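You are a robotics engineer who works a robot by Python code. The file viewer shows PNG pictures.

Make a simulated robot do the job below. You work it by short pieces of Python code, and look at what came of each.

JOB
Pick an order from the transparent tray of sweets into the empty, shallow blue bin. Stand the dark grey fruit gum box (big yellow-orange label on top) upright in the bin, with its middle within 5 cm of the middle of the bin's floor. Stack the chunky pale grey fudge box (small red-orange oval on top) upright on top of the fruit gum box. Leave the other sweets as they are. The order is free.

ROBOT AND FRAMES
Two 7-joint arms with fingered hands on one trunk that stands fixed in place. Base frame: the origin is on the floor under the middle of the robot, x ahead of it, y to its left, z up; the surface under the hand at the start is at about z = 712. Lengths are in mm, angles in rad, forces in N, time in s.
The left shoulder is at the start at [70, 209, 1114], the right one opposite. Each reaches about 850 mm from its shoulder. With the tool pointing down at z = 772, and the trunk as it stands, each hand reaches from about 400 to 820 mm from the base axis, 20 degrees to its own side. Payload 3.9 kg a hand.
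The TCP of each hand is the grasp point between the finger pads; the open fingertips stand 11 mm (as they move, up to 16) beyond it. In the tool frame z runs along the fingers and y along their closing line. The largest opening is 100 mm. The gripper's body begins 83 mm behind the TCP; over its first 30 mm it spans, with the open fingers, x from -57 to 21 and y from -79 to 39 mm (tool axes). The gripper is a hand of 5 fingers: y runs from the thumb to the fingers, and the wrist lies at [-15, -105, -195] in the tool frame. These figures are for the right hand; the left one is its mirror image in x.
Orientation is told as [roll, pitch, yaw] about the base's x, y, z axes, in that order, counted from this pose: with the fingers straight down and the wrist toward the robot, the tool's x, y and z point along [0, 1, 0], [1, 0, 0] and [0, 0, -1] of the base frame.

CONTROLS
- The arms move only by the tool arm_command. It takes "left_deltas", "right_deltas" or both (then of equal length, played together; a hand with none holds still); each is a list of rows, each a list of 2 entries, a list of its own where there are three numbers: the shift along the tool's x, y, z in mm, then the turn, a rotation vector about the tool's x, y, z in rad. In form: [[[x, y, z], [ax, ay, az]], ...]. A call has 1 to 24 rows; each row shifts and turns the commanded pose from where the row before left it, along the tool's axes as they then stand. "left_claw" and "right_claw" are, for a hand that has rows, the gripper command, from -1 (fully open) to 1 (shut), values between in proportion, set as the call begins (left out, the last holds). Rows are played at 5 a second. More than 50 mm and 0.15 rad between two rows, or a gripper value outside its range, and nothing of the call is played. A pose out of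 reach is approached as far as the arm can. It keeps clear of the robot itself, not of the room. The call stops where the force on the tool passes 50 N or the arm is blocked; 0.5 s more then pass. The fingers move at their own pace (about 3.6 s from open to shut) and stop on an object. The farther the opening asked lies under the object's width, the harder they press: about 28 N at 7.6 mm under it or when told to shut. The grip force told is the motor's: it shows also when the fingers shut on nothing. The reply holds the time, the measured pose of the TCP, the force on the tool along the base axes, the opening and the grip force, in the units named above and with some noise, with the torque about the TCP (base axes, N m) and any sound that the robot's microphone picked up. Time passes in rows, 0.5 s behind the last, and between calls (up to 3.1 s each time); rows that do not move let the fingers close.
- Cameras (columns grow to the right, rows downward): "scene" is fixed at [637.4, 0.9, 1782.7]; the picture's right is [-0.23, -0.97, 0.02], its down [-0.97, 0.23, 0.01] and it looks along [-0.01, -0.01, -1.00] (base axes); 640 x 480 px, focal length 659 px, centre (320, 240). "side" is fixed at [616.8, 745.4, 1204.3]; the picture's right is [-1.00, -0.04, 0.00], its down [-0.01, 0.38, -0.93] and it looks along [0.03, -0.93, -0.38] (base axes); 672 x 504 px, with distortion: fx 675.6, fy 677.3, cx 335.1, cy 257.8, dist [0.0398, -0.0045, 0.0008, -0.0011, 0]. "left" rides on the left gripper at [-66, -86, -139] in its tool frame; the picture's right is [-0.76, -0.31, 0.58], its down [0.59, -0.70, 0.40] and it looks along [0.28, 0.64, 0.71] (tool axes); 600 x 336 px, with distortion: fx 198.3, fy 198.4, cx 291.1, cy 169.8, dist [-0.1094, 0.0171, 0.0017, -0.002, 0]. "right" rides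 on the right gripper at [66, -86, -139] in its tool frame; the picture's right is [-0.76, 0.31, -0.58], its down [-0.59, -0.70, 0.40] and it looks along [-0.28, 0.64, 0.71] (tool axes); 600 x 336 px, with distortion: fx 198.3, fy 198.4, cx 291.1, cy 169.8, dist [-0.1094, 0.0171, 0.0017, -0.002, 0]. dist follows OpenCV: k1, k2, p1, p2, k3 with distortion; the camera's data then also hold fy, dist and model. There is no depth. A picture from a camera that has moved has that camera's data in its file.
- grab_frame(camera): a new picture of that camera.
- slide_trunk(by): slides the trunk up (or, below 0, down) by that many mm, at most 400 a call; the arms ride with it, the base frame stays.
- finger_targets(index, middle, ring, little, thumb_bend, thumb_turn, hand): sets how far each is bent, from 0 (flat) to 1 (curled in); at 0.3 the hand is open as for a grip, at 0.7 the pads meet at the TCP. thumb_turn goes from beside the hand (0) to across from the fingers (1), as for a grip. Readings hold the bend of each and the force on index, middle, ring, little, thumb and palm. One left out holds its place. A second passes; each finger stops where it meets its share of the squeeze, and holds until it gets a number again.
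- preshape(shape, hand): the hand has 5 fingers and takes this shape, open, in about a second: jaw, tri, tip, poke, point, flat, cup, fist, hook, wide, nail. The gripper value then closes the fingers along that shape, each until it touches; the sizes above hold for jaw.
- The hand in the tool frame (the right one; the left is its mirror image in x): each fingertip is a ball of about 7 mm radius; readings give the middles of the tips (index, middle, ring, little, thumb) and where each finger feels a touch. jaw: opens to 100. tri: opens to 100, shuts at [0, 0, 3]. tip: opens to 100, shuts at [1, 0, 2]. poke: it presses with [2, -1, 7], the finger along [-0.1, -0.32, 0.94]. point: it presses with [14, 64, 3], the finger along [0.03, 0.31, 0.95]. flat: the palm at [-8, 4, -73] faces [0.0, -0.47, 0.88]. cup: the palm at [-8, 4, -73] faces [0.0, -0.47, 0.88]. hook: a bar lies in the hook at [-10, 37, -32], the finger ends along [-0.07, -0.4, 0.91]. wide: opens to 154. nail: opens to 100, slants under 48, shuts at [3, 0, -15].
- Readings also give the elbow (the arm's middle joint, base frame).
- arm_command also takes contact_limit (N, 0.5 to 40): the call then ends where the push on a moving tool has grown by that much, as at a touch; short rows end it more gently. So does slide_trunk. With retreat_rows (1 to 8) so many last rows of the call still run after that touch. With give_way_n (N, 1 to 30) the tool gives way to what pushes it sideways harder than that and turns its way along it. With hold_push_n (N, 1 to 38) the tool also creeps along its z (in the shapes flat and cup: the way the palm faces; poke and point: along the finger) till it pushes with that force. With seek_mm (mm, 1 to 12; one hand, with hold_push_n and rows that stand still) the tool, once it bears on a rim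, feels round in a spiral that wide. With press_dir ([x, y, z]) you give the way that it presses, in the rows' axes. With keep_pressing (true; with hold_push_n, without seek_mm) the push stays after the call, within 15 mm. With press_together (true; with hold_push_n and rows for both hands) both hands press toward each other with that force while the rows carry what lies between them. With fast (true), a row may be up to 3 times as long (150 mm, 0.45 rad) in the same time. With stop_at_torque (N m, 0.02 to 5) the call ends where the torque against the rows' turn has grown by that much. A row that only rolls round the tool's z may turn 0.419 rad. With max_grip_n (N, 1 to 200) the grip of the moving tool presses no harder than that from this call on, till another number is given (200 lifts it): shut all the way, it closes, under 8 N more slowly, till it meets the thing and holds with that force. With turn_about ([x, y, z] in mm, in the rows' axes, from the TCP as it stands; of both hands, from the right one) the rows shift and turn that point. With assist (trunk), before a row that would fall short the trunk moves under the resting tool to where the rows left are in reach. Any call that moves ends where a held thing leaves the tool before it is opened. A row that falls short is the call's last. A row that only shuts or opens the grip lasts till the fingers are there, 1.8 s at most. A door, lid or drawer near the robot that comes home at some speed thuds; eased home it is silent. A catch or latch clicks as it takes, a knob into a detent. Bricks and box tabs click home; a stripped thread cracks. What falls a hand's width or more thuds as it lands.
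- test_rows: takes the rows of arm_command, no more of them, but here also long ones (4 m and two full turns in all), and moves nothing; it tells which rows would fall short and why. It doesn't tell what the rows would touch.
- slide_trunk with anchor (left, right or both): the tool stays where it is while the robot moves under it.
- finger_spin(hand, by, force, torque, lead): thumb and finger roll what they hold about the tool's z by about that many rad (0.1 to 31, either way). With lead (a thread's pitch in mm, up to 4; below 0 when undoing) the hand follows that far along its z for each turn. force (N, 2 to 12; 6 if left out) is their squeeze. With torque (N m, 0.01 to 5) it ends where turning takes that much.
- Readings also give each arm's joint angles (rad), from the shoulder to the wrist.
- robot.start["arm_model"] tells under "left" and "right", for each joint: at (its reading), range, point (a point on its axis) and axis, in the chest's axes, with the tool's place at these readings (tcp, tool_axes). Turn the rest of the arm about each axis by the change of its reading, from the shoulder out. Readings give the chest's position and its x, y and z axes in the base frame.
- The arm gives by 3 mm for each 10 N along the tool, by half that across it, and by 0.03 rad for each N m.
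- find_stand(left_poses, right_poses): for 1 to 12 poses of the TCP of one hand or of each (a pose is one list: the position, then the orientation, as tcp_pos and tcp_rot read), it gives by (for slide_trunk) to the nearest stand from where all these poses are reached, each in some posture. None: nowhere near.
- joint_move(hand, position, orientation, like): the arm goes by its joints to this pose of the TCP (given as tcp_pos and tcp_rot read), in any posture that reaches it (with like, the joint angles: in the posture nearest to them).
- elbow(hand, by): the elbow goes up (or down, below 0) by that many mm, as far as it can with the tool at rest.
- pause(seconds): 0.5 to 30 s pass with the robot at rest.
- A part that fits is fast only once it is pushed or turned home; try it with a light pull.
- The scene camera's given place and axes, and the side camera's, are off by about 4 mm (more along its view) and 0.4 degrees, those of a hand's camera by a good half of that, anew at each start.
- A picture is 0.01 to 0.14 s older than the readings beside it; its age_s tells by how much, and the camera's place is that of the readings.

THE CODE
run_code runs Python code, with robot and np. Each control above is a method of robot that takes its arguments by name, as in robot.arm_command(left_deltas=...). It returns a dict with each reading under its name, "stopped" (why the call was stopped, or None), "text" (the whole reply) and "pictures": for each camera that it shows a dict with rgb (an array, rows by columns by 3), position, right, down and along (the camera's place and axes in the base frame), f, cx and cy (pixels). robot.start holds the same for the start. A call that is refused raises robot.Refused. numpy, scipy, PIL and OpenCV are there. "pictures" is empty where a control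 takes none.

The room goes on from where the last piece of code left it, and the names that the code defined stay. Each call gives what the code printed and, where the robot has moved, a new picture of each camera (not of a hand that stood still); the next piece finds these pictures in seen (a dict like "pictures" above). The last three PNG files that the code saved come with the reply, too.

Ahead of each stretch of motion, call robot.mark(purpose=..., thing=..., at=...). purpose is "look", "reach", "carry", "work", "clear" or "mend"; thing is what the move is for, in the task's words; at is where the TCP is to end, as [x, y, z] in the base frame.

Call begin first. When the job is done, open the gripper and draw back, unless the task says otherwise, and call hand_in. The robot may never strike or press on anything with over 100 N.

Request:
begin()

```text
The code runs in /workdir/runs/start0.
time: 0.0
left_tcp_pos: [528.2, 284.5, 1055.8]
left_tcp_rot: [0.0, 0.0, 0.0]
left_contact_force: [0.2, 0.4, -0.3]
left_torque: [0.0, 0.0, 0.03]
left_opening: 99.7
left_grip_force: 0.0
left_shape: jaw
left_bend: [0.3, 0.3, 0.3, 0.3, 0.3, 0.98]
left_finger forces: [0.0, 0.0, 0.0, 0.0, 0.0, 0.1]
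left_fingertips: [[-5.8, 55.0, 0.1], [11.3, 57.2, 4.0], [27.6, 58.8, -0.5], [43.1, 53.7, -20.9], [0.6, -58.4, 2.9]]
left_joint angles: [2.96, -0.222, -0.389, 2.007, 1.063, -0.654, -0.763]
left_elbow: [148.6, 154.5, 1388.3]
right_tcp_pos: [550.0, -237.9, 951.5]
right_tcp_rot: [-0.001, -0.002, -0.001]
right_contact_force: [0.4, 0.7, 0.2]
right_torque: [0.0, -0.02, 0.0]
right_opening: 99.8
right_grip_force: 0.0
right_shape: jaw
right_bend: [0.3, 0.3, 0.3, 0.3, 0.3, 0.98]
right_finger forces: [0.0, 0.1, 0.1, 0.0, 0.0, 0.0]
right_fingertips: [[5.4, 54.8, 0.2], [-11.1, 57.3, 3.9], [-28.3, 58.2, -0.1], [-43.0, 53.1, -20.5], [0.2, -58.2, 3.1]]
right_joint angles: [2.723, -0.297, -0.281, 2.046, -1.806, 0.452, 1.707]
right_elbow: [207.5, -131.9, 1355.9]
trunk travel left (down, up): [-756.0, 84.0]
chest position: [-1.4, -0.3, 1113.0]
chest axes: [[1.0, 0.0, 0.0], [0.0, 1.0, 0.0], [0.0, 0.0, 1.0]]
at 0 s; pictures: scene, right, left, side
```

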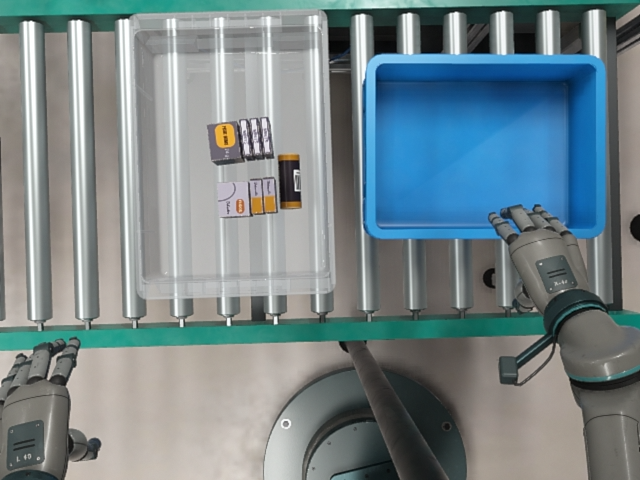

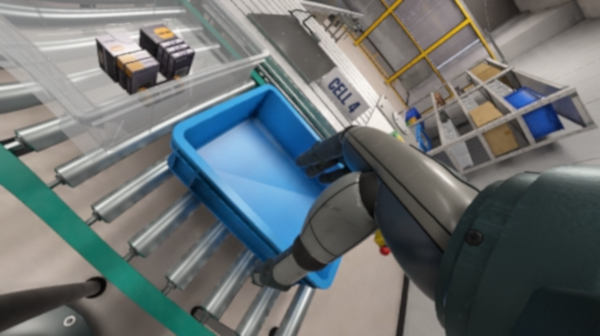

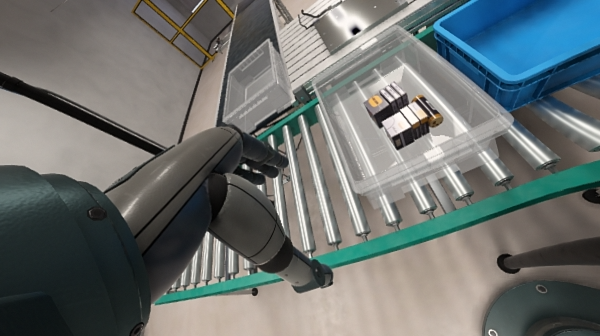

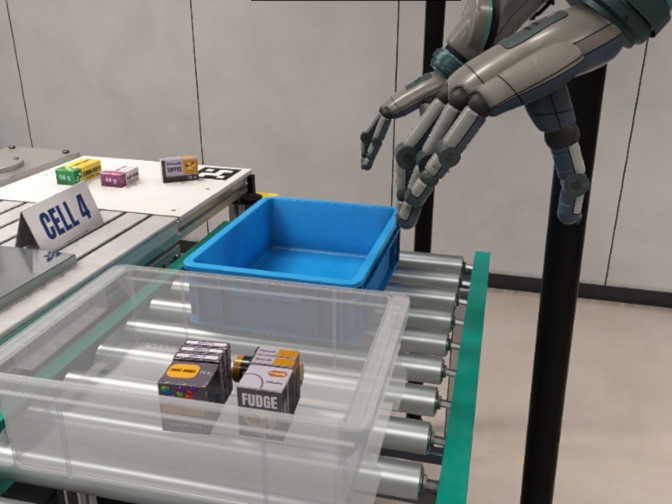

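```python
import cv2
from PIL import Image
P=robot.start['pictures']
for k,v in P.items():
    print(k,{a:(b if a!='rgb' else b.shape) for a,b in v.items()})
print({k:v for k,v in robot.start.items() if k not in('pictures','text')})
def crop(rgb,x0,y0,x1,y1,s,name):
    im=cv2.resize(rgb[y0:y1,x0:x1],None,fx=s,fy=s,interpolation=cv2.INTER_CUBIC)
    Image.fromarray(im).save(name)
crop(P['scene']['rgb'],190,100,320,230,8,'a.png')
crop(P['side']['rgb'],140,320,320,455,6,'b.png')
crop(P['left']['rgb'],345,65,465,165,8,'c.png')
```

```text
scene {'position': array([6.3740e+02, 9.0000e-01, 1.7827e+03]), 'right': array([-0.231 , -0.9728,  0.016 ]), 'down': array([-0.9729,  0.2312,  0.0089]), 'along': array([-0.0124, -0.0135, -0.9998]), 'f': 659.4, 'cx': 320.0, 'cy': 240.0, 'age_s': 0.049, 'rgb': (480, 640, 3)}
right {'position': array([ 464. , -170.7, 1090.7]), 'right': array([ 0.3065, -0.7572,  0.5768]), 'down': array([-0.7032, -0.5886, -0.3989]), 'along': array([ 0.6415, -0.2833, -0.7129]), 'f': 198.3, 'cx': 291.1, 'cy': 169.8, 'fy': 198.4, 'dist': array([-0.1094,  0.0171,  0.0017, -0.002 ,  0.    ]), 'model': 'radial', 'age_s': 0.027, 'rgb': (336, 600, 3)}
left {'position': array([ 439. ,  218.4, 1194.7]), 'right': array([-0.3063, -0.7563, -0.5781]), 'down': array([-0.7015,  0.5898, -0.4   ]), 'along': array([ 0.6435,  0.283 , -0.7112]), 'f': 198.3, 'cx': 291.1, 'cy': 169.8, 'fy': 198.4, 'dist': array([-0.1094,  0.0171,  0.0017, -0.002 ,  0.    ]), 'model': 'radial', 'age_s': 0.023, 'rgb': (336, 600, 3)}
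side {'position': array([ 616.8,  745.4, 1204.3]), 'right': array([-0.9994, -0.0354,  0.    ]), 'down': array([-0.0134,  0.3773, -0.926 ]), 'along': array([ 0.0328, -0.9254, -0.3776]), 'f': 675.6, 'cx': 335.1, 'cy': 257.8, 'fy': 677.3, 'dist': array([ 0.0398, -0.0045,  0.0008, -0.0011,  0.    ]), 'model': 'radial', 'age_s': 0.023, 'rgb': (504, 672, 3)}
{'stopped': None, 'time': 0.0, 'left_tcp_pos': [528.2, 284.5, 1055.8], 'left_tcp_rot': [0.0, 0.0, 0.0], 'left_contact_force': [0.2, 0.4, -0.3], 'left_torque': [0.0, 0.0, 0.03], 'left_opening': 99.7, 'left_grip_force': 0.0, 'left_shape': 'jaw', 'left_bend': [0.3, 0.3, 0.3, 0.3, 0.3, 0.98], 'left_finger forces': [0.0, 0.0, 0.0, 0.0, 0.0, 0.1], 'left_fingertips': [[-5.8, 55.0, 0.1], [11.3, 57.2, 4.0], [27.6, 58.8, -0.5], [43.1, 53.7, -20.9], [0.6, -58.4, 2.9]], 'left_joint angles': [2.96, -0.222, -0.389, 2.007, 1.063, -0.654, -0.763], 'left_elbow': [148.6, 154.5, 1388.3], 'right_tcp_pos': [550.0, -237.9, 951.5], 'right_tcp_rot': [-0.001, -0.002, -0.001], 'right_contact_force': [0.4, 0.7, 0.2], 'right_torque': [0.0, -0.02, 0.0], 'right_opening': 99.8, 'right_grip_force': 0.0, 'right_shape': 'jaw', 'right_bend': [0.3, 0.3, 0.3, 0.3, 0.3, 0.98], 'right_finger forces': [0.0, 0.1, 0.1, 0.0, 0.0, 0.0], 'right_fingertips': [[5.4, 54.8, 0.2], [-11.1, 57.3, 3.9], [-28.3, 58.2, -0.1], [-43.0, 53.1, -20.5], [0.2, -58.2, 3.1]], 'right_joint angles': [2.723, -0.297, -0.281, 2.046, -1.806, 0.452, 1.707], 'right_elbow': [207.5, -131.9, 1355.9], 'trunk travel left (down, up)': [-756.0, 84.0], 'chest position': [-1.4, -0.3, 1113.0], 'chest axes': [[1.0, 0.0, 0.0], [0.0, 1.0, 0.0], [0.0, 0.0, 1.0]], 'arm_model': {'left': {'at': [2.96008, -0.22183, -0.38938, 2.00643, 1.0636, -0.65467, -0.76184], 'range': [[-1.15192, 2.96706], [-0.40143, 2.56563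], [-2.56563, 2.56563], [0.03491, 2.51327], [-2.86234, 2.86234], [-2.86234, 2.86234], [-3.00197, 3.00197]], 'point': [[70.0, 139.5, 0.0], [70.0, 208.7, 0.0], [85.2, 189.7, 82.9], [148.2, 156.3, 273.9], [246.9, 201.3, 246.7], [422.0, 299.4, 136.4], [455.1, 299.4, 92.5]], 'axis': [[0.0, -1.0, 0.0], [-0.9836, 0.0, 0.1806], [-0.1761, 0.22, -0.9595], [-0.3367, 0.9024, 0.2688], [-0.7643, -0.4286, 0.4818], [0.1757, -0.6266, 0.7593], [-0.6024, 0.0001, 0.7982]], 'slides': [False, False, False, False, False, False, False], 'tcp': [527.3, 284.4, -58.5], 'tool_axes': [[0.0002, 1.0, 0.0001], [1.0, -0.0002, 0.0007], [0.0007, 0.0001, -1.0]]}, 'right': {'at': [2.72271, -0.29671, -0.2803, 2.04553, -1.80572, 0.45239, 1.70711], 'range': [[-1.15192, 2.96706], [-0.40143, 2.56563], [-2.56563, 2.56563], [0.03491, 2.51327], [-2.86234, 2.86234], [-2.86234, 2.86234], [-3.00197, 3.00197]], 'point': [[70.0, -139.5, 0.0], [70.0, -208.7, 0.0], [103.6, -183.5, 75.5], [209.1, -132.3, 242.3], [299.9, -168.0, 187.7], [444.7, -252.5, 31.6], [477.8, -252.5, -12.3]], 'axis': [[0.0, -1.0, 0.0], [0.9136, 0.0, -0.4067], [0.3889, 0.2924, 0.8737], [0.1385, 0.919, -0.3692], [0.6324, -0.369, -0.6811], [0.9861, 0.1179, 0.1174], [0.6022, 0.0001, -0.7983]], 'slides': [False, False, False, False, False, False, False], 'tcp': [550.0, -237.5, -163.3], 'tool_axes': [[-0.0002, 1.0, 0.0], [1.0, 0.0002, 0.0005], [0.0005, 0.0, -1.0]]}}}
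at 0 s; pictures: a.png, b.png, c.png
```

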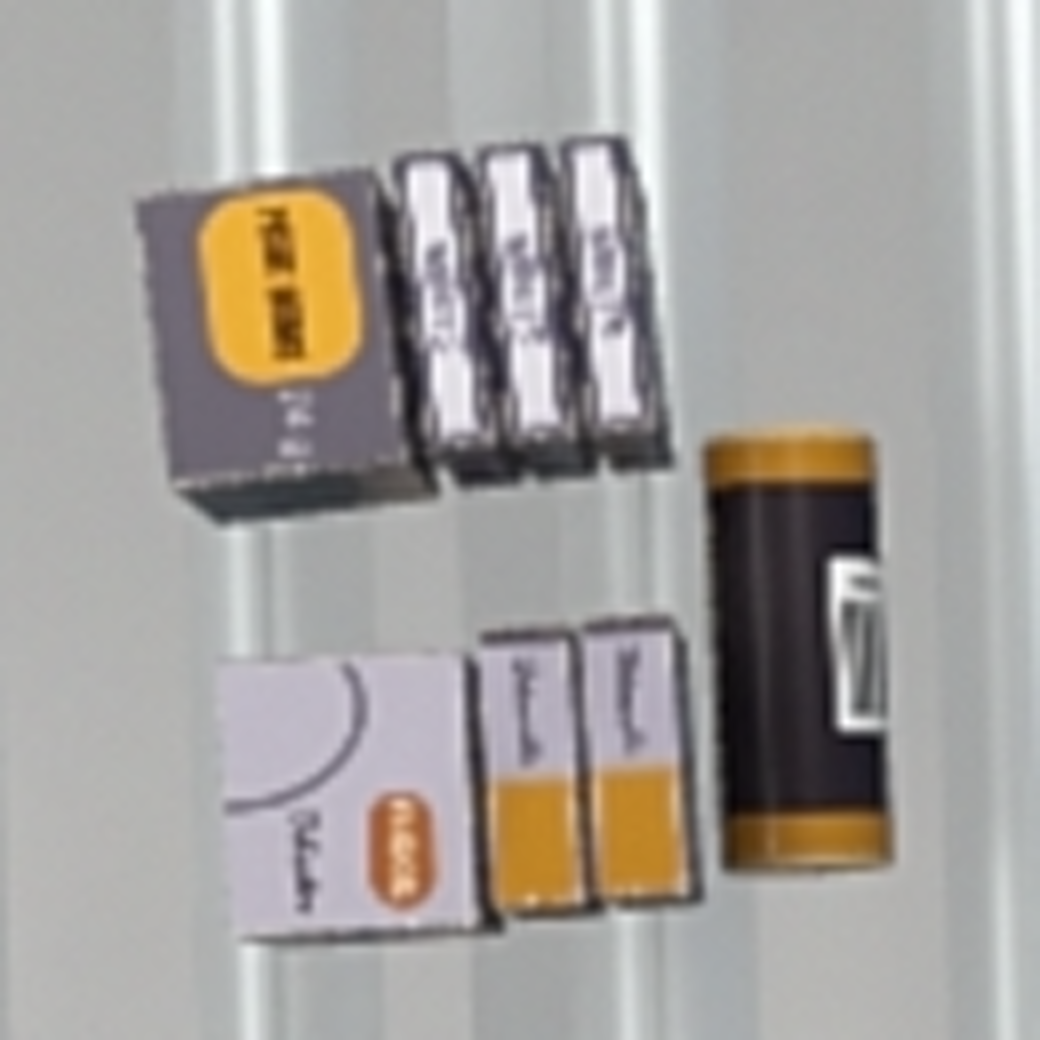

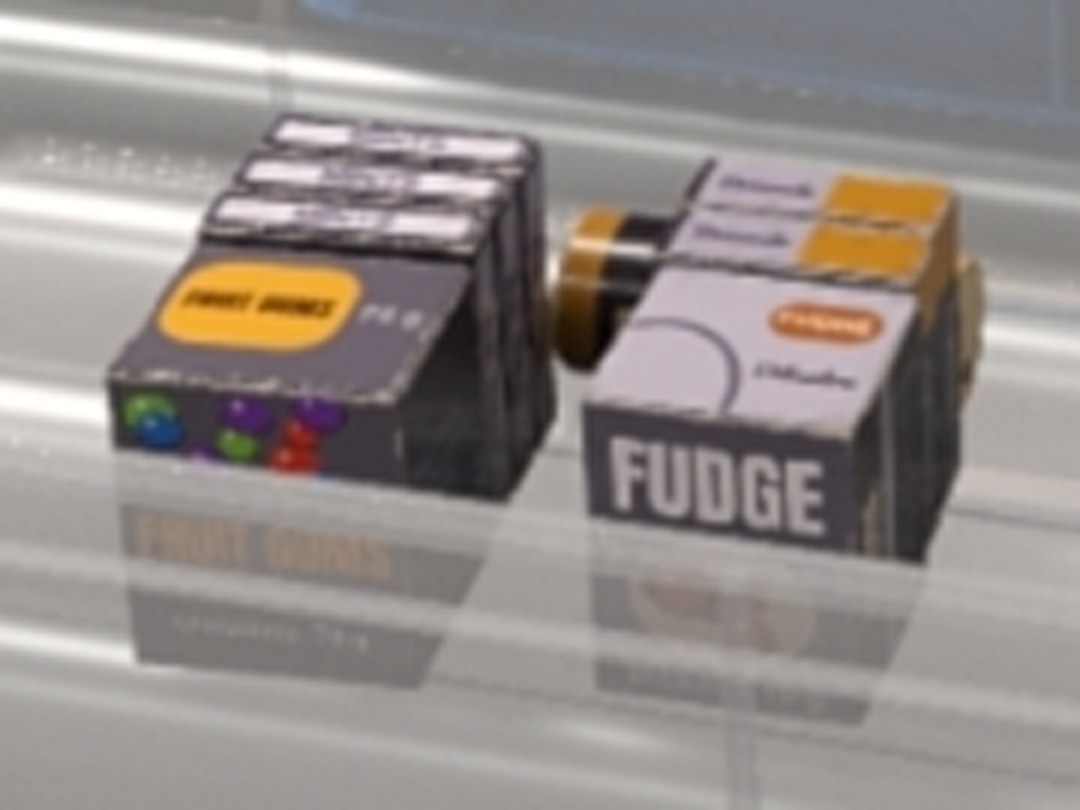

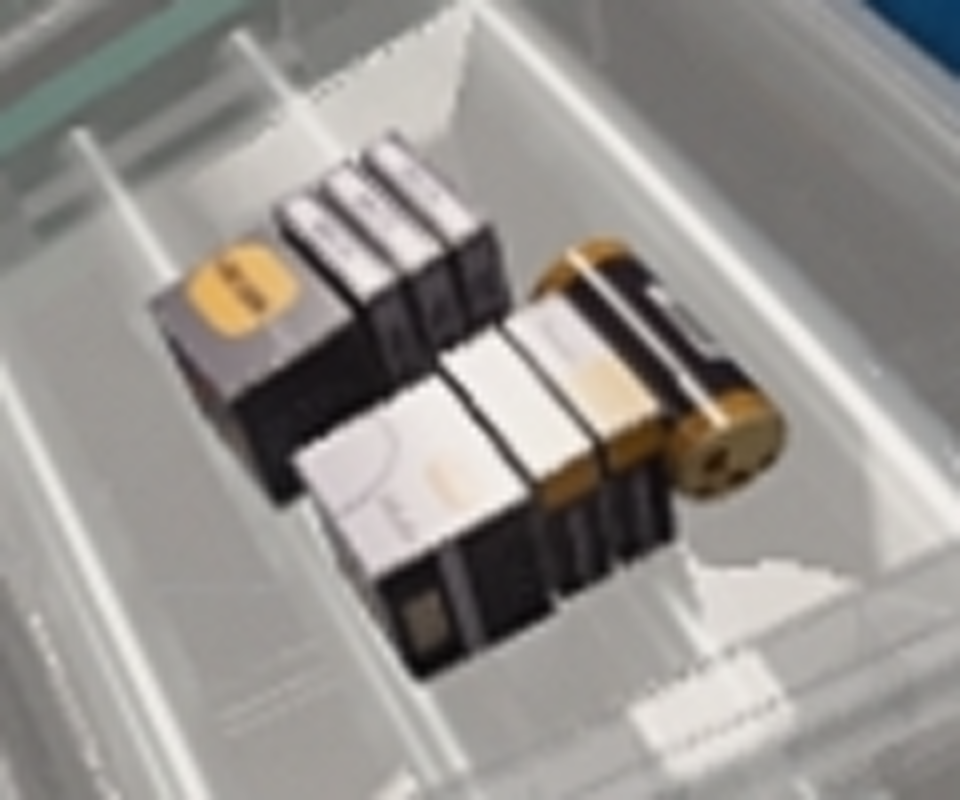

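```python
np.set_printoptions(precision=1,suppress=True,linewidth=150)
def KD(c):
    K=np.array([[c['f'],0,c['cx']],[0,c.get('fy',c['f']),c['cy']],[0,0,1.]])
    return K,np.array(c.get('dist',np.zeros(5)),float)
def ray(c,uv):
    K,D=KD(c)
    p=cv2.undistortPointsIter(np.array([[uv]],float),K,D,None,None,(cv2.TERM_CRITERIA_COUNT|cv2.TERM_CRITERIA_EPS,100,1e-9))[0,0]
    d=p[0]*np.array(c['right'])+p[1]*np.array(c['down'])+np.array(c['along'])
    return np.array(c['position'],float),d/np.linalg.norm(d)
def proj(c,X):
    K,D=KD(c)
    R=np.array([c['right'],c['down'],c['along']])
    Xc=(np.atleast_2d(X)-c['position'])@R.T
    return cv2.projectPoints(Xc.astype(float),np.zeros(3),np.zeros(3),K,D)[0][:,0]
def tri(obs):
    A=np.zeros((3,3));b=np.zeros(3);rs=[ray(c,uv) for c,uv in obs]
    for o,d in rs:
        M=np.eye(3)-np.outer(d,d);A+=M;b+=M@o
    X=np.linalg.solve(A,b)
    return X,[round(float(np.linalg.norm(np.cross(X-o,d))),1) for o,d in rs]
def onz(c,uv,z):
    o,d=ray(c,uv);return o+d*(z-o[2])/d[2]
def un(p,o,s): return (o[0]+p[0]/s,o[1]+p[1]/s)
A=lambda p:un(p,(190,100),8);B=lambda p:un(p,(140,320),6);C=lambda p:un(p,(345,65),8)
pts={'g_fl':((135,200),(108,375),(150,305)),'g_fr':((375,168),(200,243),(268,228)),'g_nr':((412,455),(475,260),(357,318)),'g_nl':((175,485),(400,400),(228,402)),
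'f_fl':((215,660),(585,402),(293,460)),'f_fr':((465,652),(662,262),(437,372)),'f_nr':((480,925),(918,292),(530,492)),'f_nl':((235,937),(850,437),(372,582))}
for k,(a,b,c) in pts.items():
    print(k,*tri([(P['scene'],A(a)),(P['side'],B(b))]),*tri([(P['scene'],A(a)),(P['side'],B(b)),(P['left'],C(c))]))
print('gum bottom nl',*tri([(P['scene'],A((222,522))),(P['side'],B((418,688))),(P['left'],C((280,505)))]))
print('fudge bottom nl',*tri([(P['scene'],A((280,948))),(P['side'],B((860,725))),(P['left'],C((420,682)))]))
crop(P['scene']['rgb'],350,40,620,255,4,'a.png')
crop(P['side']['rgb'],170,180,420,350,4,'b.png')
crop(P['right']['rgb'],70,10,350,300,4,'c.png')
```

```text
g_fl [832.6 112.4 795.3] [1.6, 1.6] [832.2 112.4 793.8] [0.9, 2.6, 1.8]
g_fr [827.7  67.4 796.3] [1.2, 1.2] [827.1  68.  794.2] [0.7, 2.9, 2.9]
g_nr [773.6  72.9 796.9] [0.8, 0.8] [773.   73.6 795.2] [0.6, 2.3, 2.5]
g_nl [778.7 117.4 794.3] [0.8, 0.8] [778.3 118.  793.3] [0.6, 1.6, 1.6]
f_fl [745.  117.7 794.7] [0.6, 0.6] [744.6 118.  793.9] [0.4, 1.4, 1.3]
f_fr [736.7  72.  796.5] [1.8, 1.8] [736.5  72.5 795.9] [1.7, 2.1, 1.1]
f_nr [686.5  81.  796.4] [1.8, 1.8] [686.2  81.5 795.7] [1.6, 2.3, 1.3]
f_nl [694.8 126.2 793.9] [1.6, 1.6] [694.5 126.9 793.3] [1.4, 2.1, 1.5]
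gum bottom nl [778.9 117.4 731.3] [1.4, 1.5, 0.3]
fudge bottom nl [694.2 125.6 731. ] [1.7, 2.1, 0.6]
at 0 s; pictures: a.png, b.png, c.png
```

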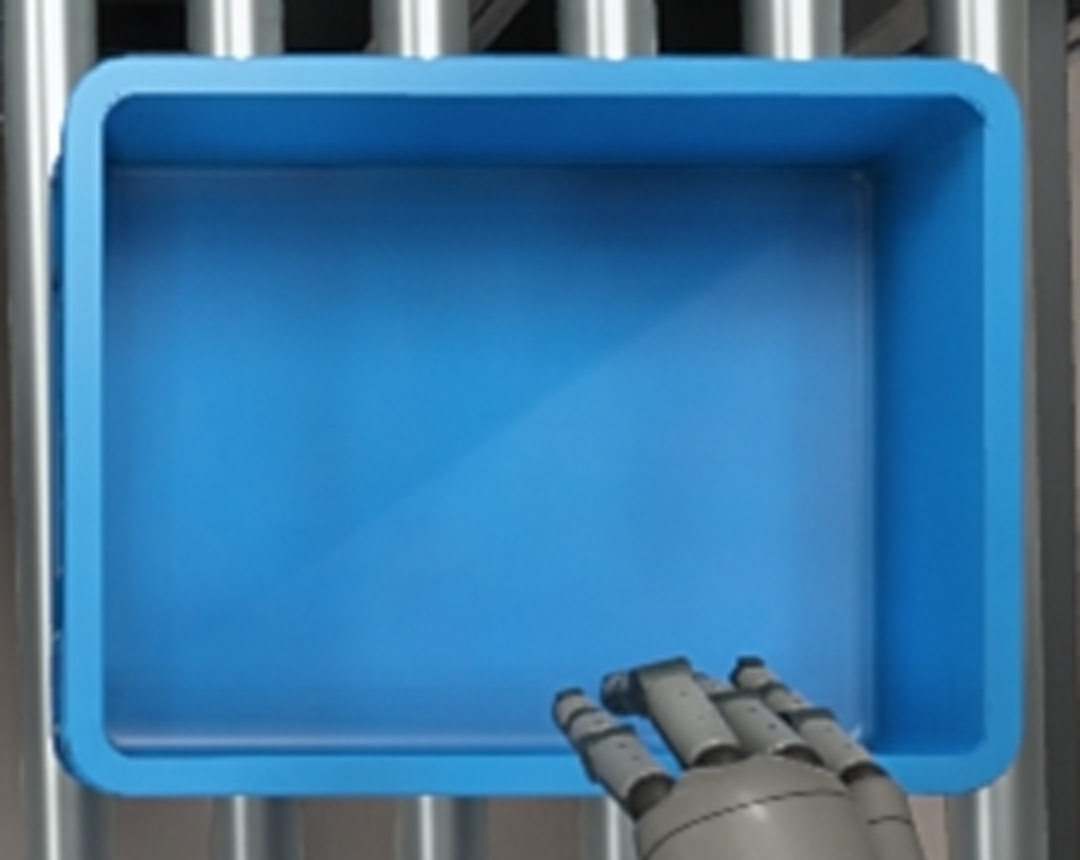

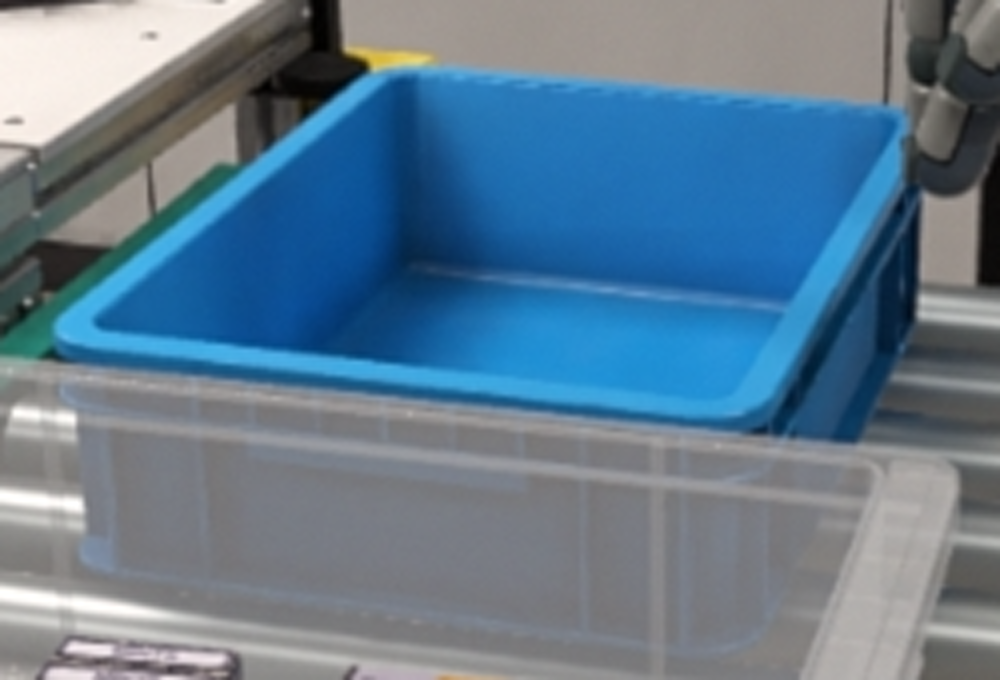

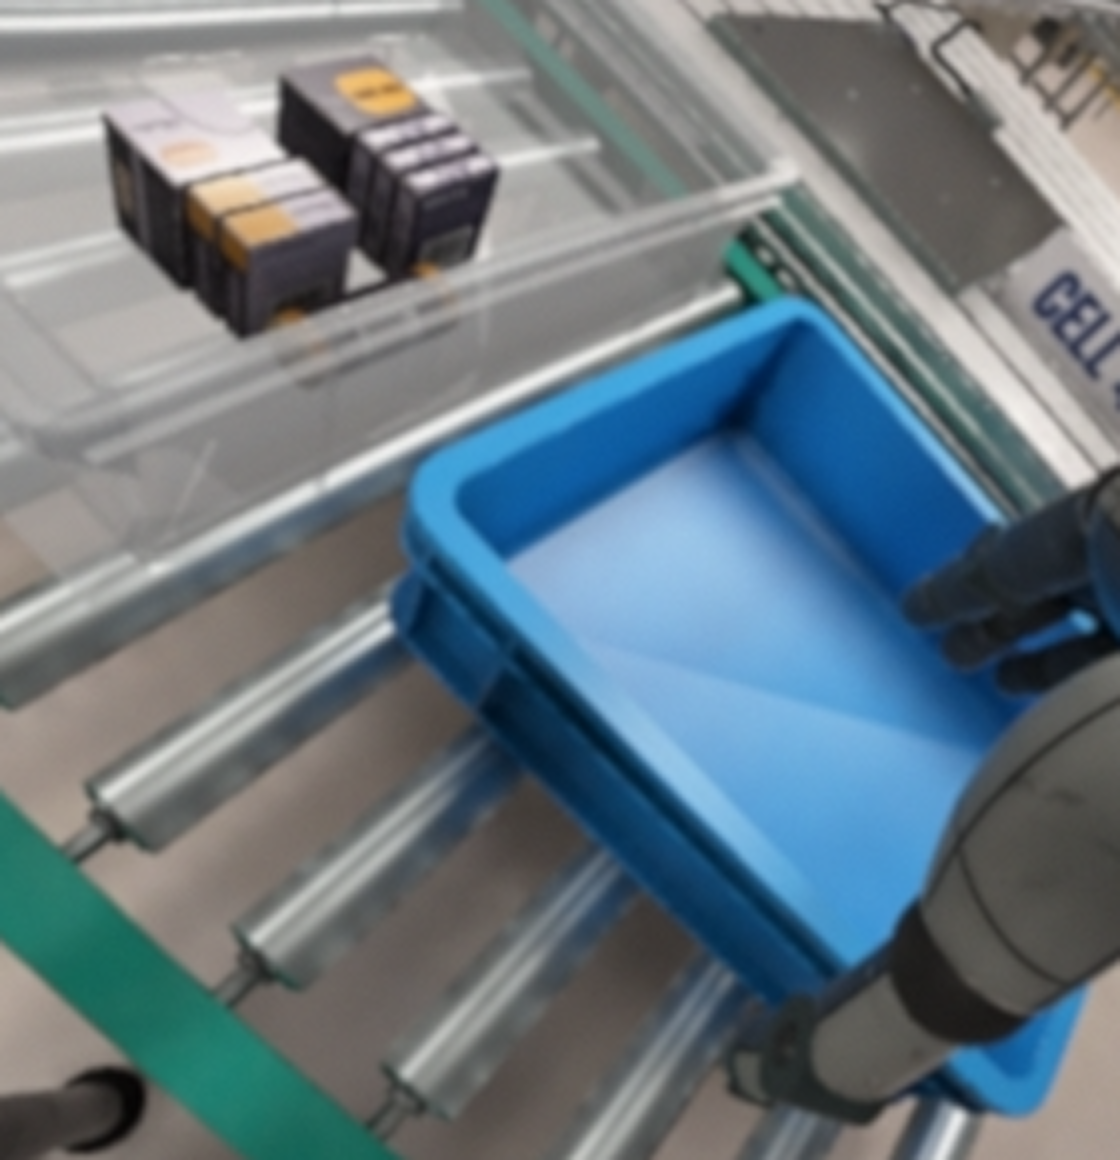

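```python
A2=lambda p:un(p,(350,40),4);B2=lambda p:un(p,(170,180),4);C2=lambda p:un(p,(70,10),4)
S,SD,L,Rr=P['scene'],P['side'],P['left'],P['right']
print('bin inner rim far-left',*tri([(S,A2((106,95))),(SD,B2((85,330))),(Rr,C2((797,312)))]))
print('bin inner rim near-left',*tri([(S,A2((106,757))),(SD,B2((735,402))),(Rr,C2((445,495)))]))
print('bin inner rim far-right',*tri([(S,A2((985,95))),(SD,B2((395,70)))]))
print('bin inner rim near-right',*tri([(S,A2((985,755))),(SD,B2((897,115)))]))
print('bin floor far-right',*tri([(S,A2((872,168))),(SD,B2((412,262)))]))
print('bin floor far-left',*tri([(S,A2((100,168))),(Rr,C2((735,425)))]))
# tray rim
print('tray outer near-right',*tri([(S,(336,294)),(SD,(411,294)),(L,(518,120))]))
print('tray outer far-right',*tri([(S,(328,9)),(SD,(116,264)),(L,(398,24))]))
for uv in [(128,13),(328,9),(336,294),(134,300)]:
    print(onz(S,uv,840))
# neighbours
print('mint1 nl',*tri([(S,A((425,445))),(SD,B((487,243)))]))
print('mint1 fl',*tri([(S,A((392,158))),(SD,B((203,228)))]))
print('toffee1 nl',*tri([(S,A((495,908))),(SD,B((920,280)))]))
print('toffee1 fl',*tri([(S,A((480,635))),(SD,B((660,252)))]))
crop(P['scene']['rgb'],110,0,360,330,3,'a.png')
crop(P['side']['rgb'],0,240,440,504,2.5,'b.png')
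crop(P['left']['rgb'],290,10,530,220,4,'c.png')
```

```text
bin inner rim far-left [ 855.3 -149.8  827.9] [0.8, 1.4, 1.2]
bin inner rim near-left [622.8 -97.4 828.4] [2.4, 1.9, 3.8]
bin inner rim far-right [ 782.5 -460.3  831.7] [0.9, 0.9]
bin inner rim near-right [ 550.3 -406.7  830.1] [1.7, 1.7]
bin floor far-right [ 778.  -455.1  738.1] [0.2, 0.2]
bin floor far-left [ 848.6 -158.   736. ] [2.0, 2.0]
tray outer near-right [548.5 -15.3 847.1] [2.8, 1.2, 1.7]
tray outer far-right [943.3 -99.2 842.7] [0.8, 4.6, 4.0]
[1002.1  178.8  840. ]
[943.5 -99.  840. ]
[545.2 -16.3 840. ]
[603.8 265.8 840. ]
mint1 nl [773.2  69.8 798.9] [0.6, 0.6]
mint1 fl [828.2  63.8 797.5] [0.9, 0.9]
toffee1 nl [687.7  77.4 796.9] [0.6, 0.6]
toffee1 fl [738.4  68.4 796.6] [1.0, 1.0]
at 0 s; pictures: a.png, b.png, c.png
```

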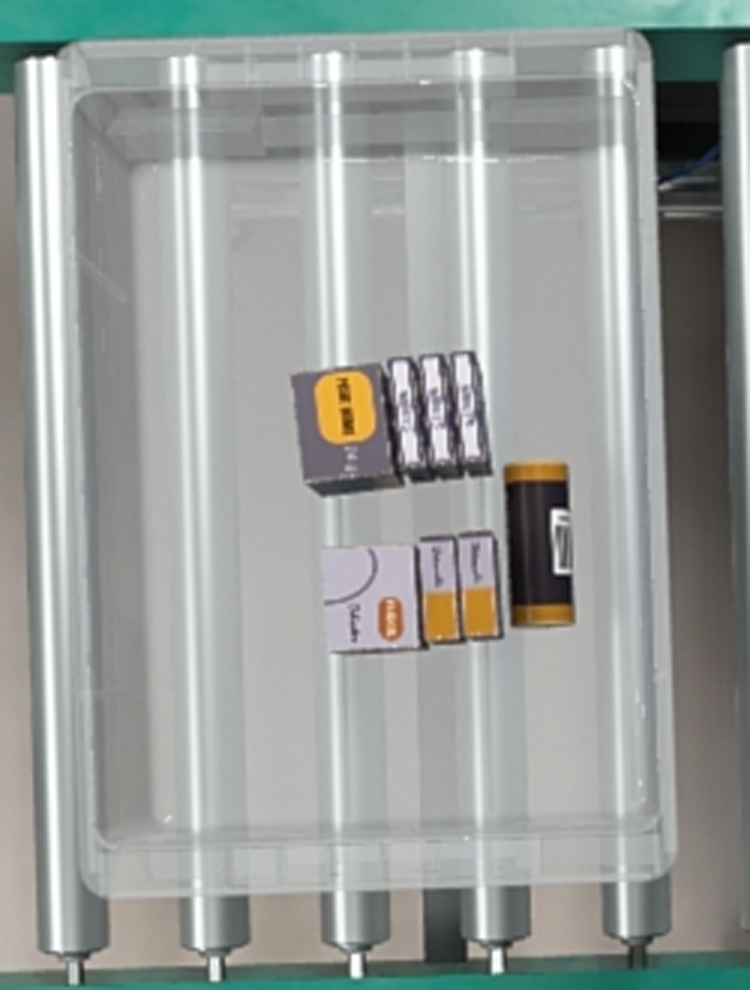

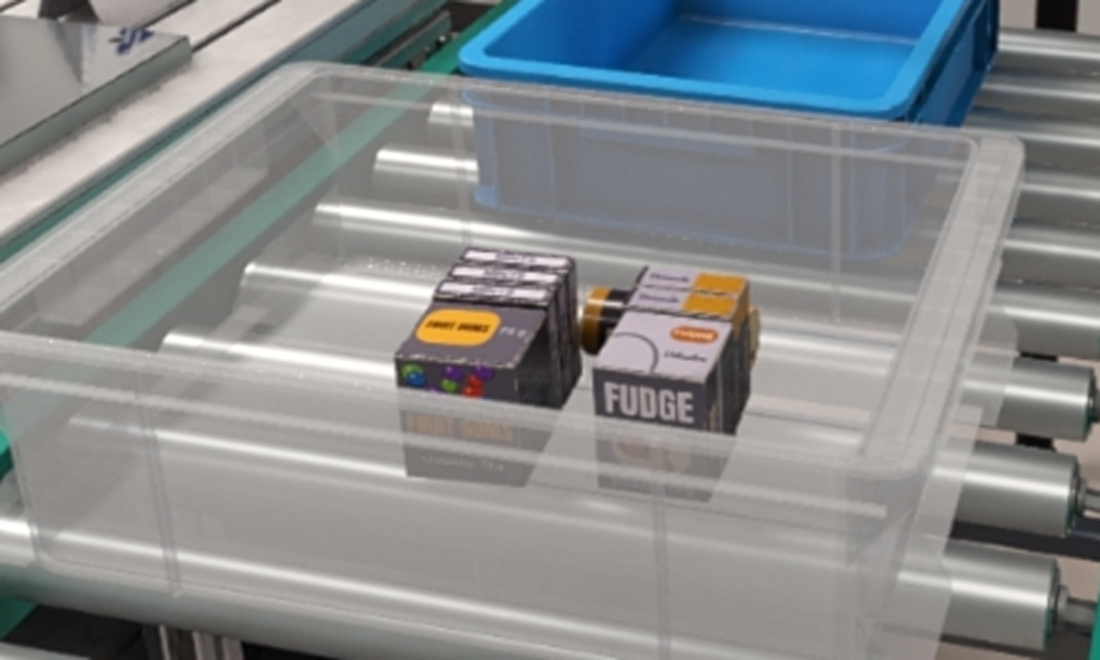

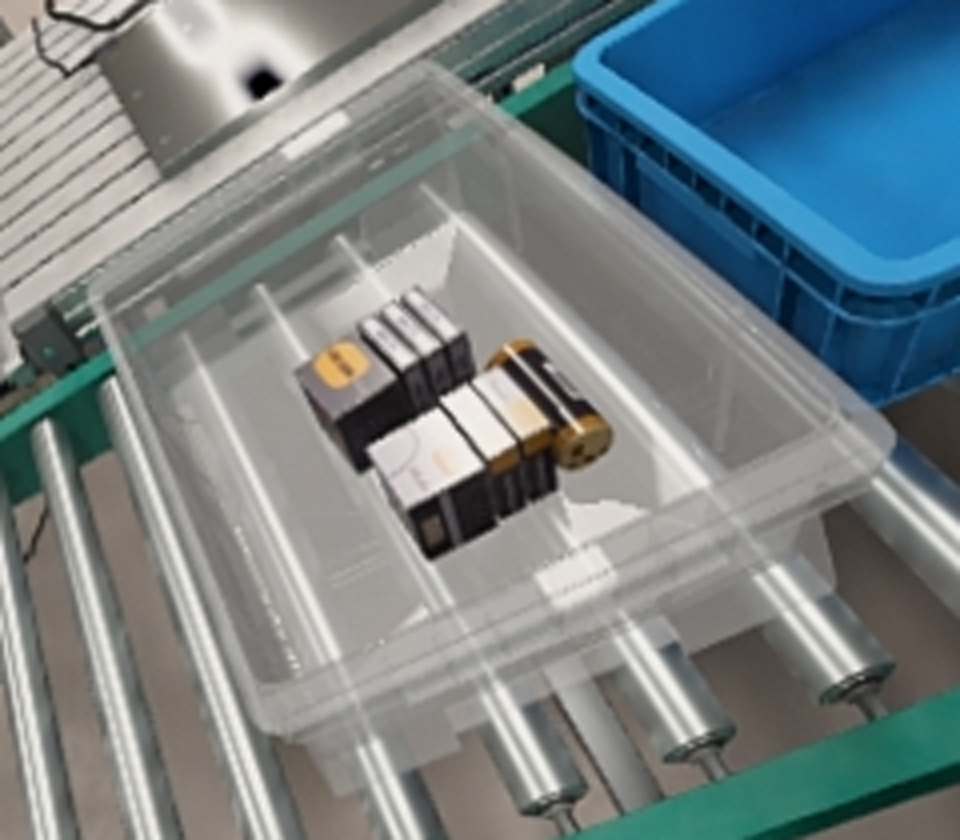

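```python
def cropg(rgb,x0,y0,x1,y1,s,name,g=0.6):
    im=cv2.resize(rgb[y0:y1,x0:x1],None,fx=s,fy=s,interpolation=cv2.INTER_CUBIC)
    Image.fromarray((255*(im/255.)**g).astype(np.uint8)).save(name)
cropg(S['rgb'],300,190,640,480,3,'a.png')
cropg(SD['rgb'],340,0,672,504,2.5,'b.png')
im=np.vstack([L['rgb'],Rr['rgb']])
cropg(im,0,0,600,672,2,'c.png')
```

```text
at 0 s; pictures: a.png, b.png, c.png
```

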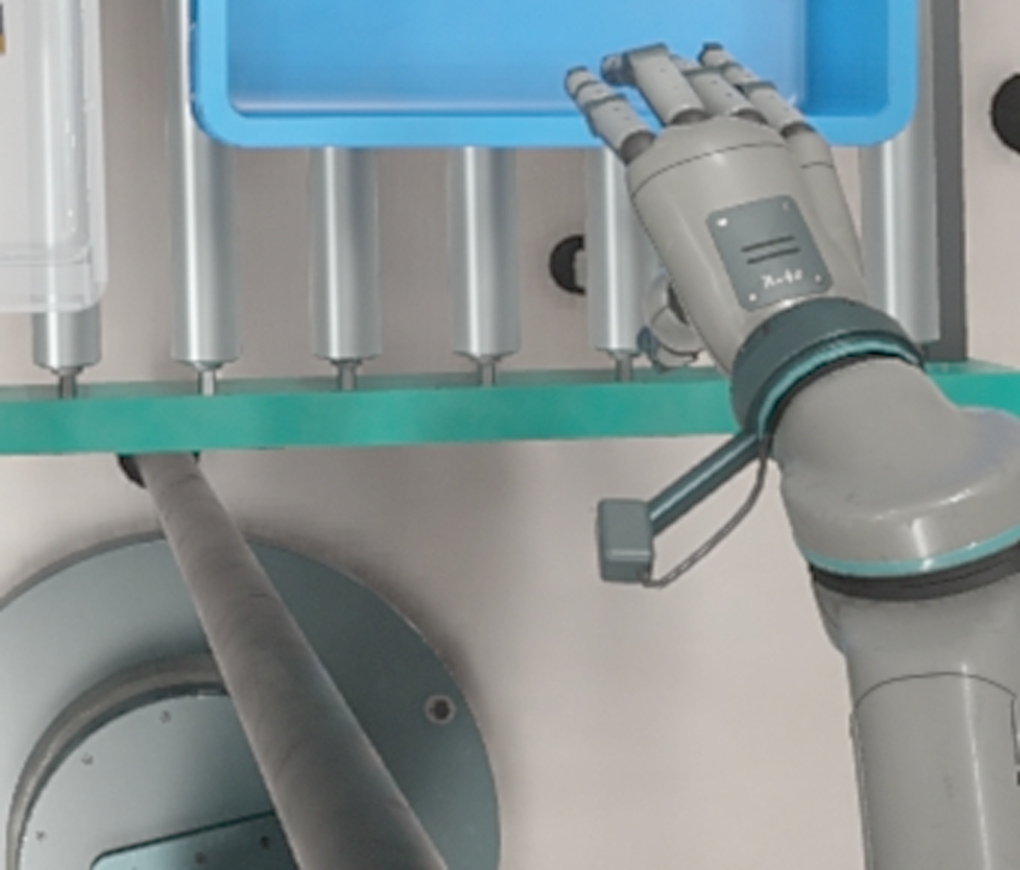

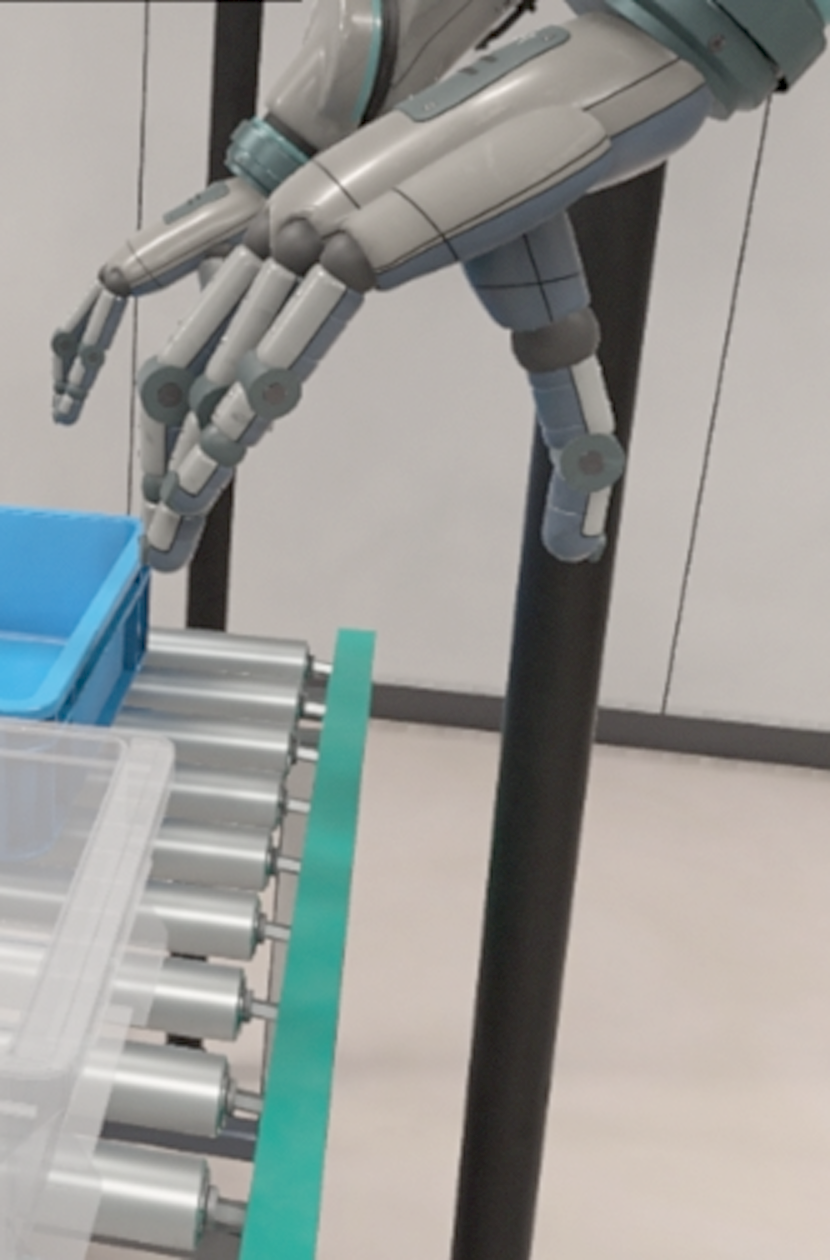

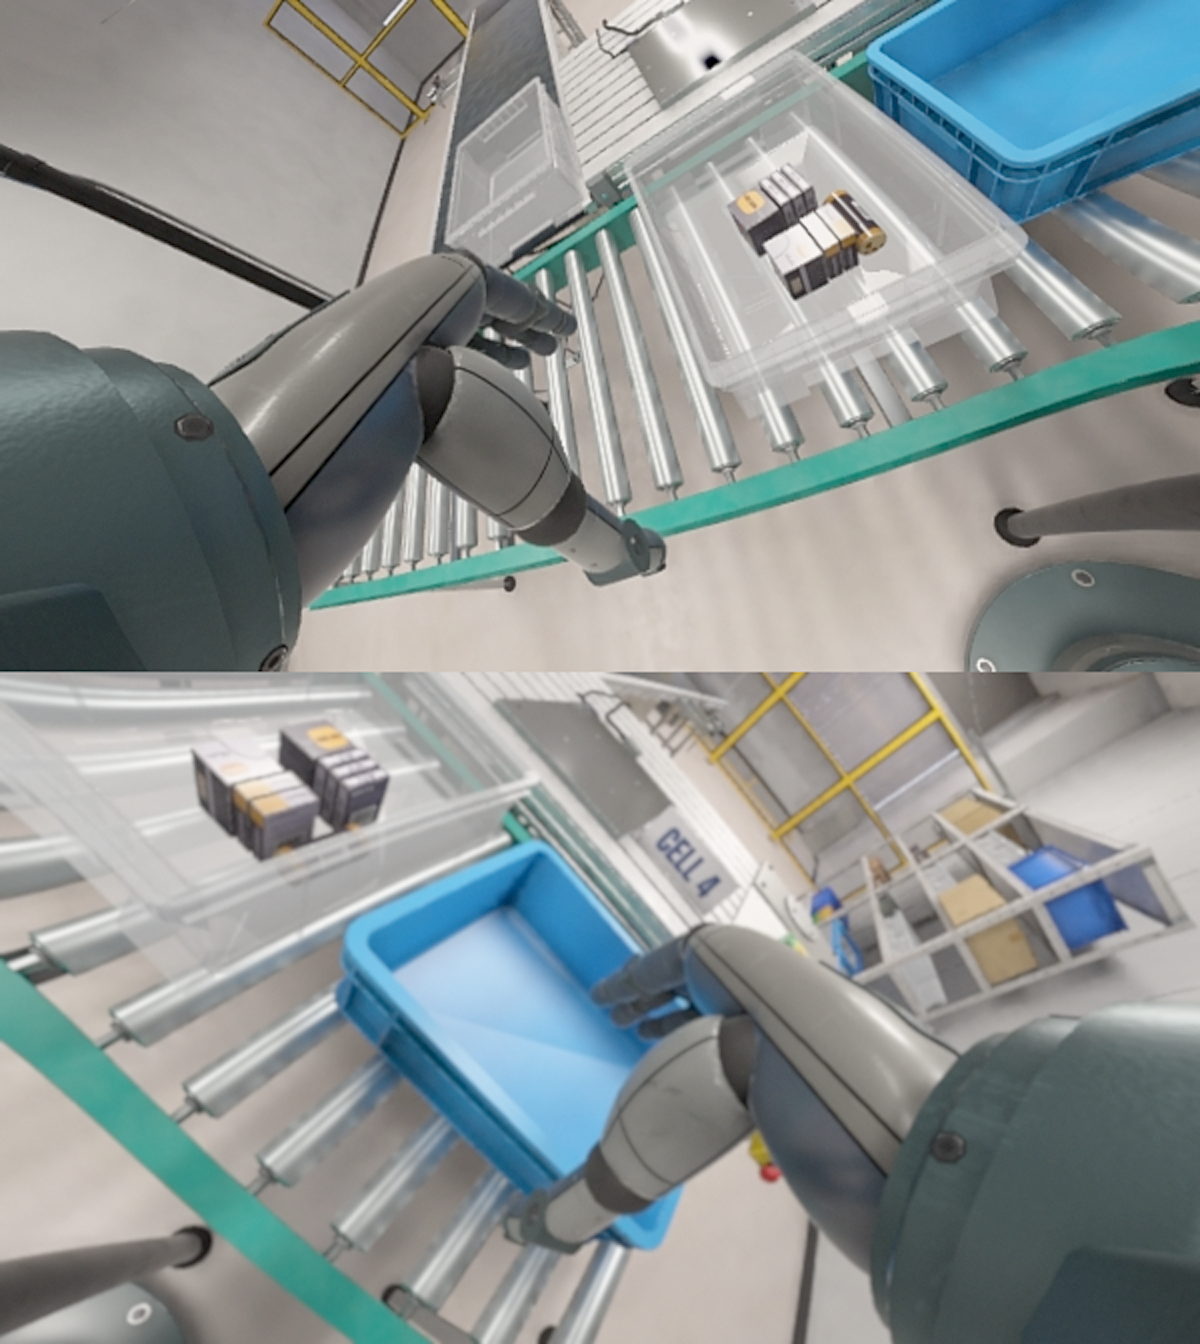

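```python
from scipy.spatial.transform import Rotation as Rot
from scipy.optimize import least_squares
print('pole base',*tri([(S,un((160,455),(300,190),3)),(L,(1018/2,527/2)),(Rr,(192/2,(1246-672)/2))]))
edges=[(S,un((298,868),(300,190),3),1),(S,un((447,868),(300,190),3),-1),(S,un((148,490),(300,190),3),1),(S,un((215,490),(300,190),3),-1),
(SD,un((452,1255),(340,0),2.5),1),(SD,un((530,1255),(340,0),2.5),-1),(SD,un((515,610),(340,0),2.5),1),(SD,un((610,610),(340,0),2.5),-1)]
def res(p):
    r=[]
    for c,uv,s in edges:
        o,d=ray(c,uv);d2=d[:2]/np.linalg.norm(d[:2]);v=p[:2]-o[:2]
        r.append(abs(d2[0]*v[1]-d2[1]*v[0])-p[2])
    return r
s=least_squares(res,[330,-40,22]);print(s.x,s.fun)
POLE=s.x
o,d=ray(SD,un((640,170),(340,0),2.5));t=np.linalg.norm(POLE[:2]-o[:2])/np.linalg.norm(d[:2]);print('pole seen up to',o+t*d)
AM=robot.start['arm_model']
def fk(hand,q,chest=np.array([-1.4,-0.3,1113.0])):
    m=AM[hand];pts=np.array(m['point'],float);ax=np.array(m['axis'],float);tcp=np.array(m['tcp'],float);R=np.array(m['tool_axes'],float).T
    for i in range(7):
        Q=Rot.from_rotvec(ax[i]/np.linalg.norm(ax[i])*(q[i]-m['at'][i])).as_matrix();p=pts[i].copy()
        pts[i+1:]=(pts[i+1:]-p)@Q.T+p;ax[i+1:]=ax[i+1:]@Q.T;tcp=Q@(tcp-p)+p;R=Q@R
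    return tcp+chest,R,pts+chest
R0=np.array([[0,1,0],[1,0,0],[0,0,-1.]]).T
def rpy2R(r): return Rot.from_euler('xyz',r).as_matrix()@R0
def R2rpy(R): return Rot.from_matrix(R@R0.T).as_euler('xyz')
for q4 in [0.035,0.1,0.2,0.3,0.4,0.6,0.8,1.0]:
    q=list(AM['left']['at']);q[3]=q4;t,R,p=fk('left',q);print(q4,np.linalg.norm(p[5]-p[1]))
for h in('left','right'):
    for nm,p,y in [('gum',[803,93,775],-0.1),('fudge',[715.5,99.6,775],-0.175),('bin',[703,-278,780],-0.3)]:
        r=robot.find_stand(**{h+'_poses':[p+[0,0,y]]});print(h,nm,r['text'])
```

```text
pole base [334.6 -50.5  -7.9] [9.9, 1.5, 9.0]
[355.1 -51.8  22.4] [-3.3  6.1  4.8 -4.3 -5.4  2.8  3.4 -4.1]
pole seen up to [ 352.3  -50.9 1112.9]
0.035 625.8912379140818
0.1 627.1397676882056
0.2 627.7747334631142
0.3 626.8499735705652
0.4 624.3678410912745
0.6 614.7606781020357
0.8 599.0510681586384
1.0 577.3992336645151
left gum by: None
left fudge by: -100.0
left bin by: None
right gum by: None
right fudge by: None
right bin by: -100.0
at 0 s; pictures: scene, side
```

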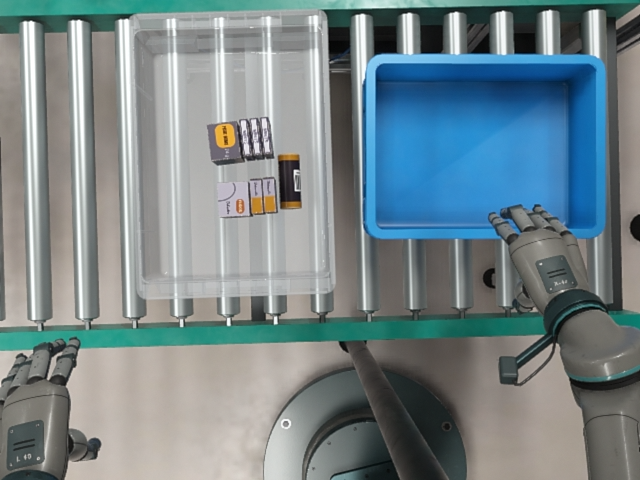

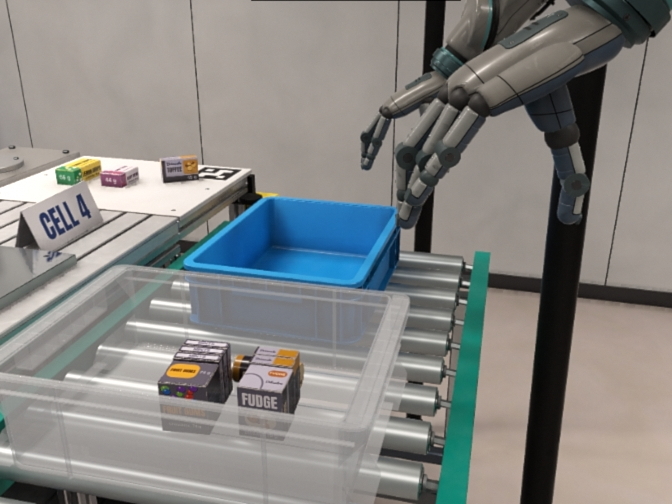

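```python
np.set_printoptions(precision=2,suppress=True,linewidth=150)
POLE=np.array([358,-54.])
def Rg(yaw,th=12,ph=30):
    return rpy2R([-np.radians(ph),-np.radians(th),yaw])
WT=np.array([15,-105,-195.])
print(Rg(0)@WT)
def rows_between(p0,Ra,p1,Rb,n):
    rv=Rot.from_matrix(Ra.T@Rb).as_rotvec();rows=[];R=Ra.copy()
    for i in range(n):
        rows.append([list(map(float,R.T@((np.array(p1)-p0)/n))),list(map(float,rv/n))]);R=R@Rot.from_rotvec(rv/n).as_matrix()
    return rows
poses={'gum':([803,97,778],-0.098),'gum_up':([790,97,917],-0.098),'bin_up':([690,-256,917],-0.3),'bin':([690,-256,782],-0.3),'fudge':([716,103,778],-0.175)}
p0=np.array(robot.start['left_tcp_pos']);Ra=rpy2R(robot.start['left_tcp_rot'])
for k,(p,y) in poses.items():
    R=Rg(y);w=np.array(p)+R@WT;sh=np.array([68.6,208.4,985])
    print(k,w,np.linalg.norm(w-sh),robot.find_stand(left_poses=[list(map(float,p))+list(map(float,R2rpy(R)))])['text'])
    print('   ',robot.test_rows(left_deltas=rows_between(p0,Ra,np.array(p)+[0,0,128],R,12))['text'])
print(robot.find_stand(left_poses=[list(map(float,p))+list(map(float,R2rpy(Rg(y)))) for p,y in poses.values()])['text'])
```

```text
[-136.26  110.49  136.02]
gum [678.21 220.29 914.02] 613.8411278534497 by: None
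    every row is in reach
left fingertips at the last pose, as now bent (base frame): [[854.0, 86.0, 921.0], [860.0, 99.0, 909.0], [864.0, 115.0, 905.0], [860.0, 139.0, 914.0], [746.0, 101.0, 892.0]]
gum_up [ 665.21  220.29 1053.02] 600.5897837436013 by: -100.0
    every row is in reach
left fingertips at the last pose, as now bent (base frame): [[841.0, 86.0, 1060.0], [847.0, 99.0, 1048.0], [851.0, 115.0, 1044.0], [847.0, 139.0, 1053.0], [733.0, 101.0, 1031.0]]
bin_up [ 592.48 -110.18 1053.02] 616.9028375330607 by: None
    left hand would fall short: row 9 (row 9: the arm would meet the robot's body; short by 12.0 mm and 0.017 rad; another posture of the arm reaches the last pose; with assist the robot looks for a place from which the rows are in reach)
left fingertips at the last pose, as now bent (base frame): [[738.0, -277.0, 1059.0], [746.0, -266.0, 1048.0], [753.0, -251.0, 1043.0], [754.0, -226.0, 1053.0], [635.0, -241.0, 1030.0]]
bin [ 592.48 -110.18  918.02] 616.7895151186904 by: None
    left hand would fall short: row 10 (row 10: the arm would meet the robot's body; short by 12.0 mm and 0.017 rad; another posture of the arm reaches the last pose; with assist the robot looks for a place from which the rows are in reach)
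left fingertips at the last pose, as now bent (base frame): [[738.0, -277.0, 925.0], [746.0, -266.0, 913.0], [753.0, -251.0, 909.0], [754.0, -226.0, 918.0], [635.0, -241.0, 896.0]]
fudge [601.06 235.53 914.02] 537.8561079297584 by: -200.0
    every row is in reach
left fingertips at the last pose, as now bent (base frame): [[767.0, 88.0, 920.0], [773.0, 100.0, 909.0], [778.0, 116.0, 905.0], [776.0, 140.0, 914.0], [660.0, 111.0, 891.0]]
by: None
at 0 s; pictures: scene, side
```

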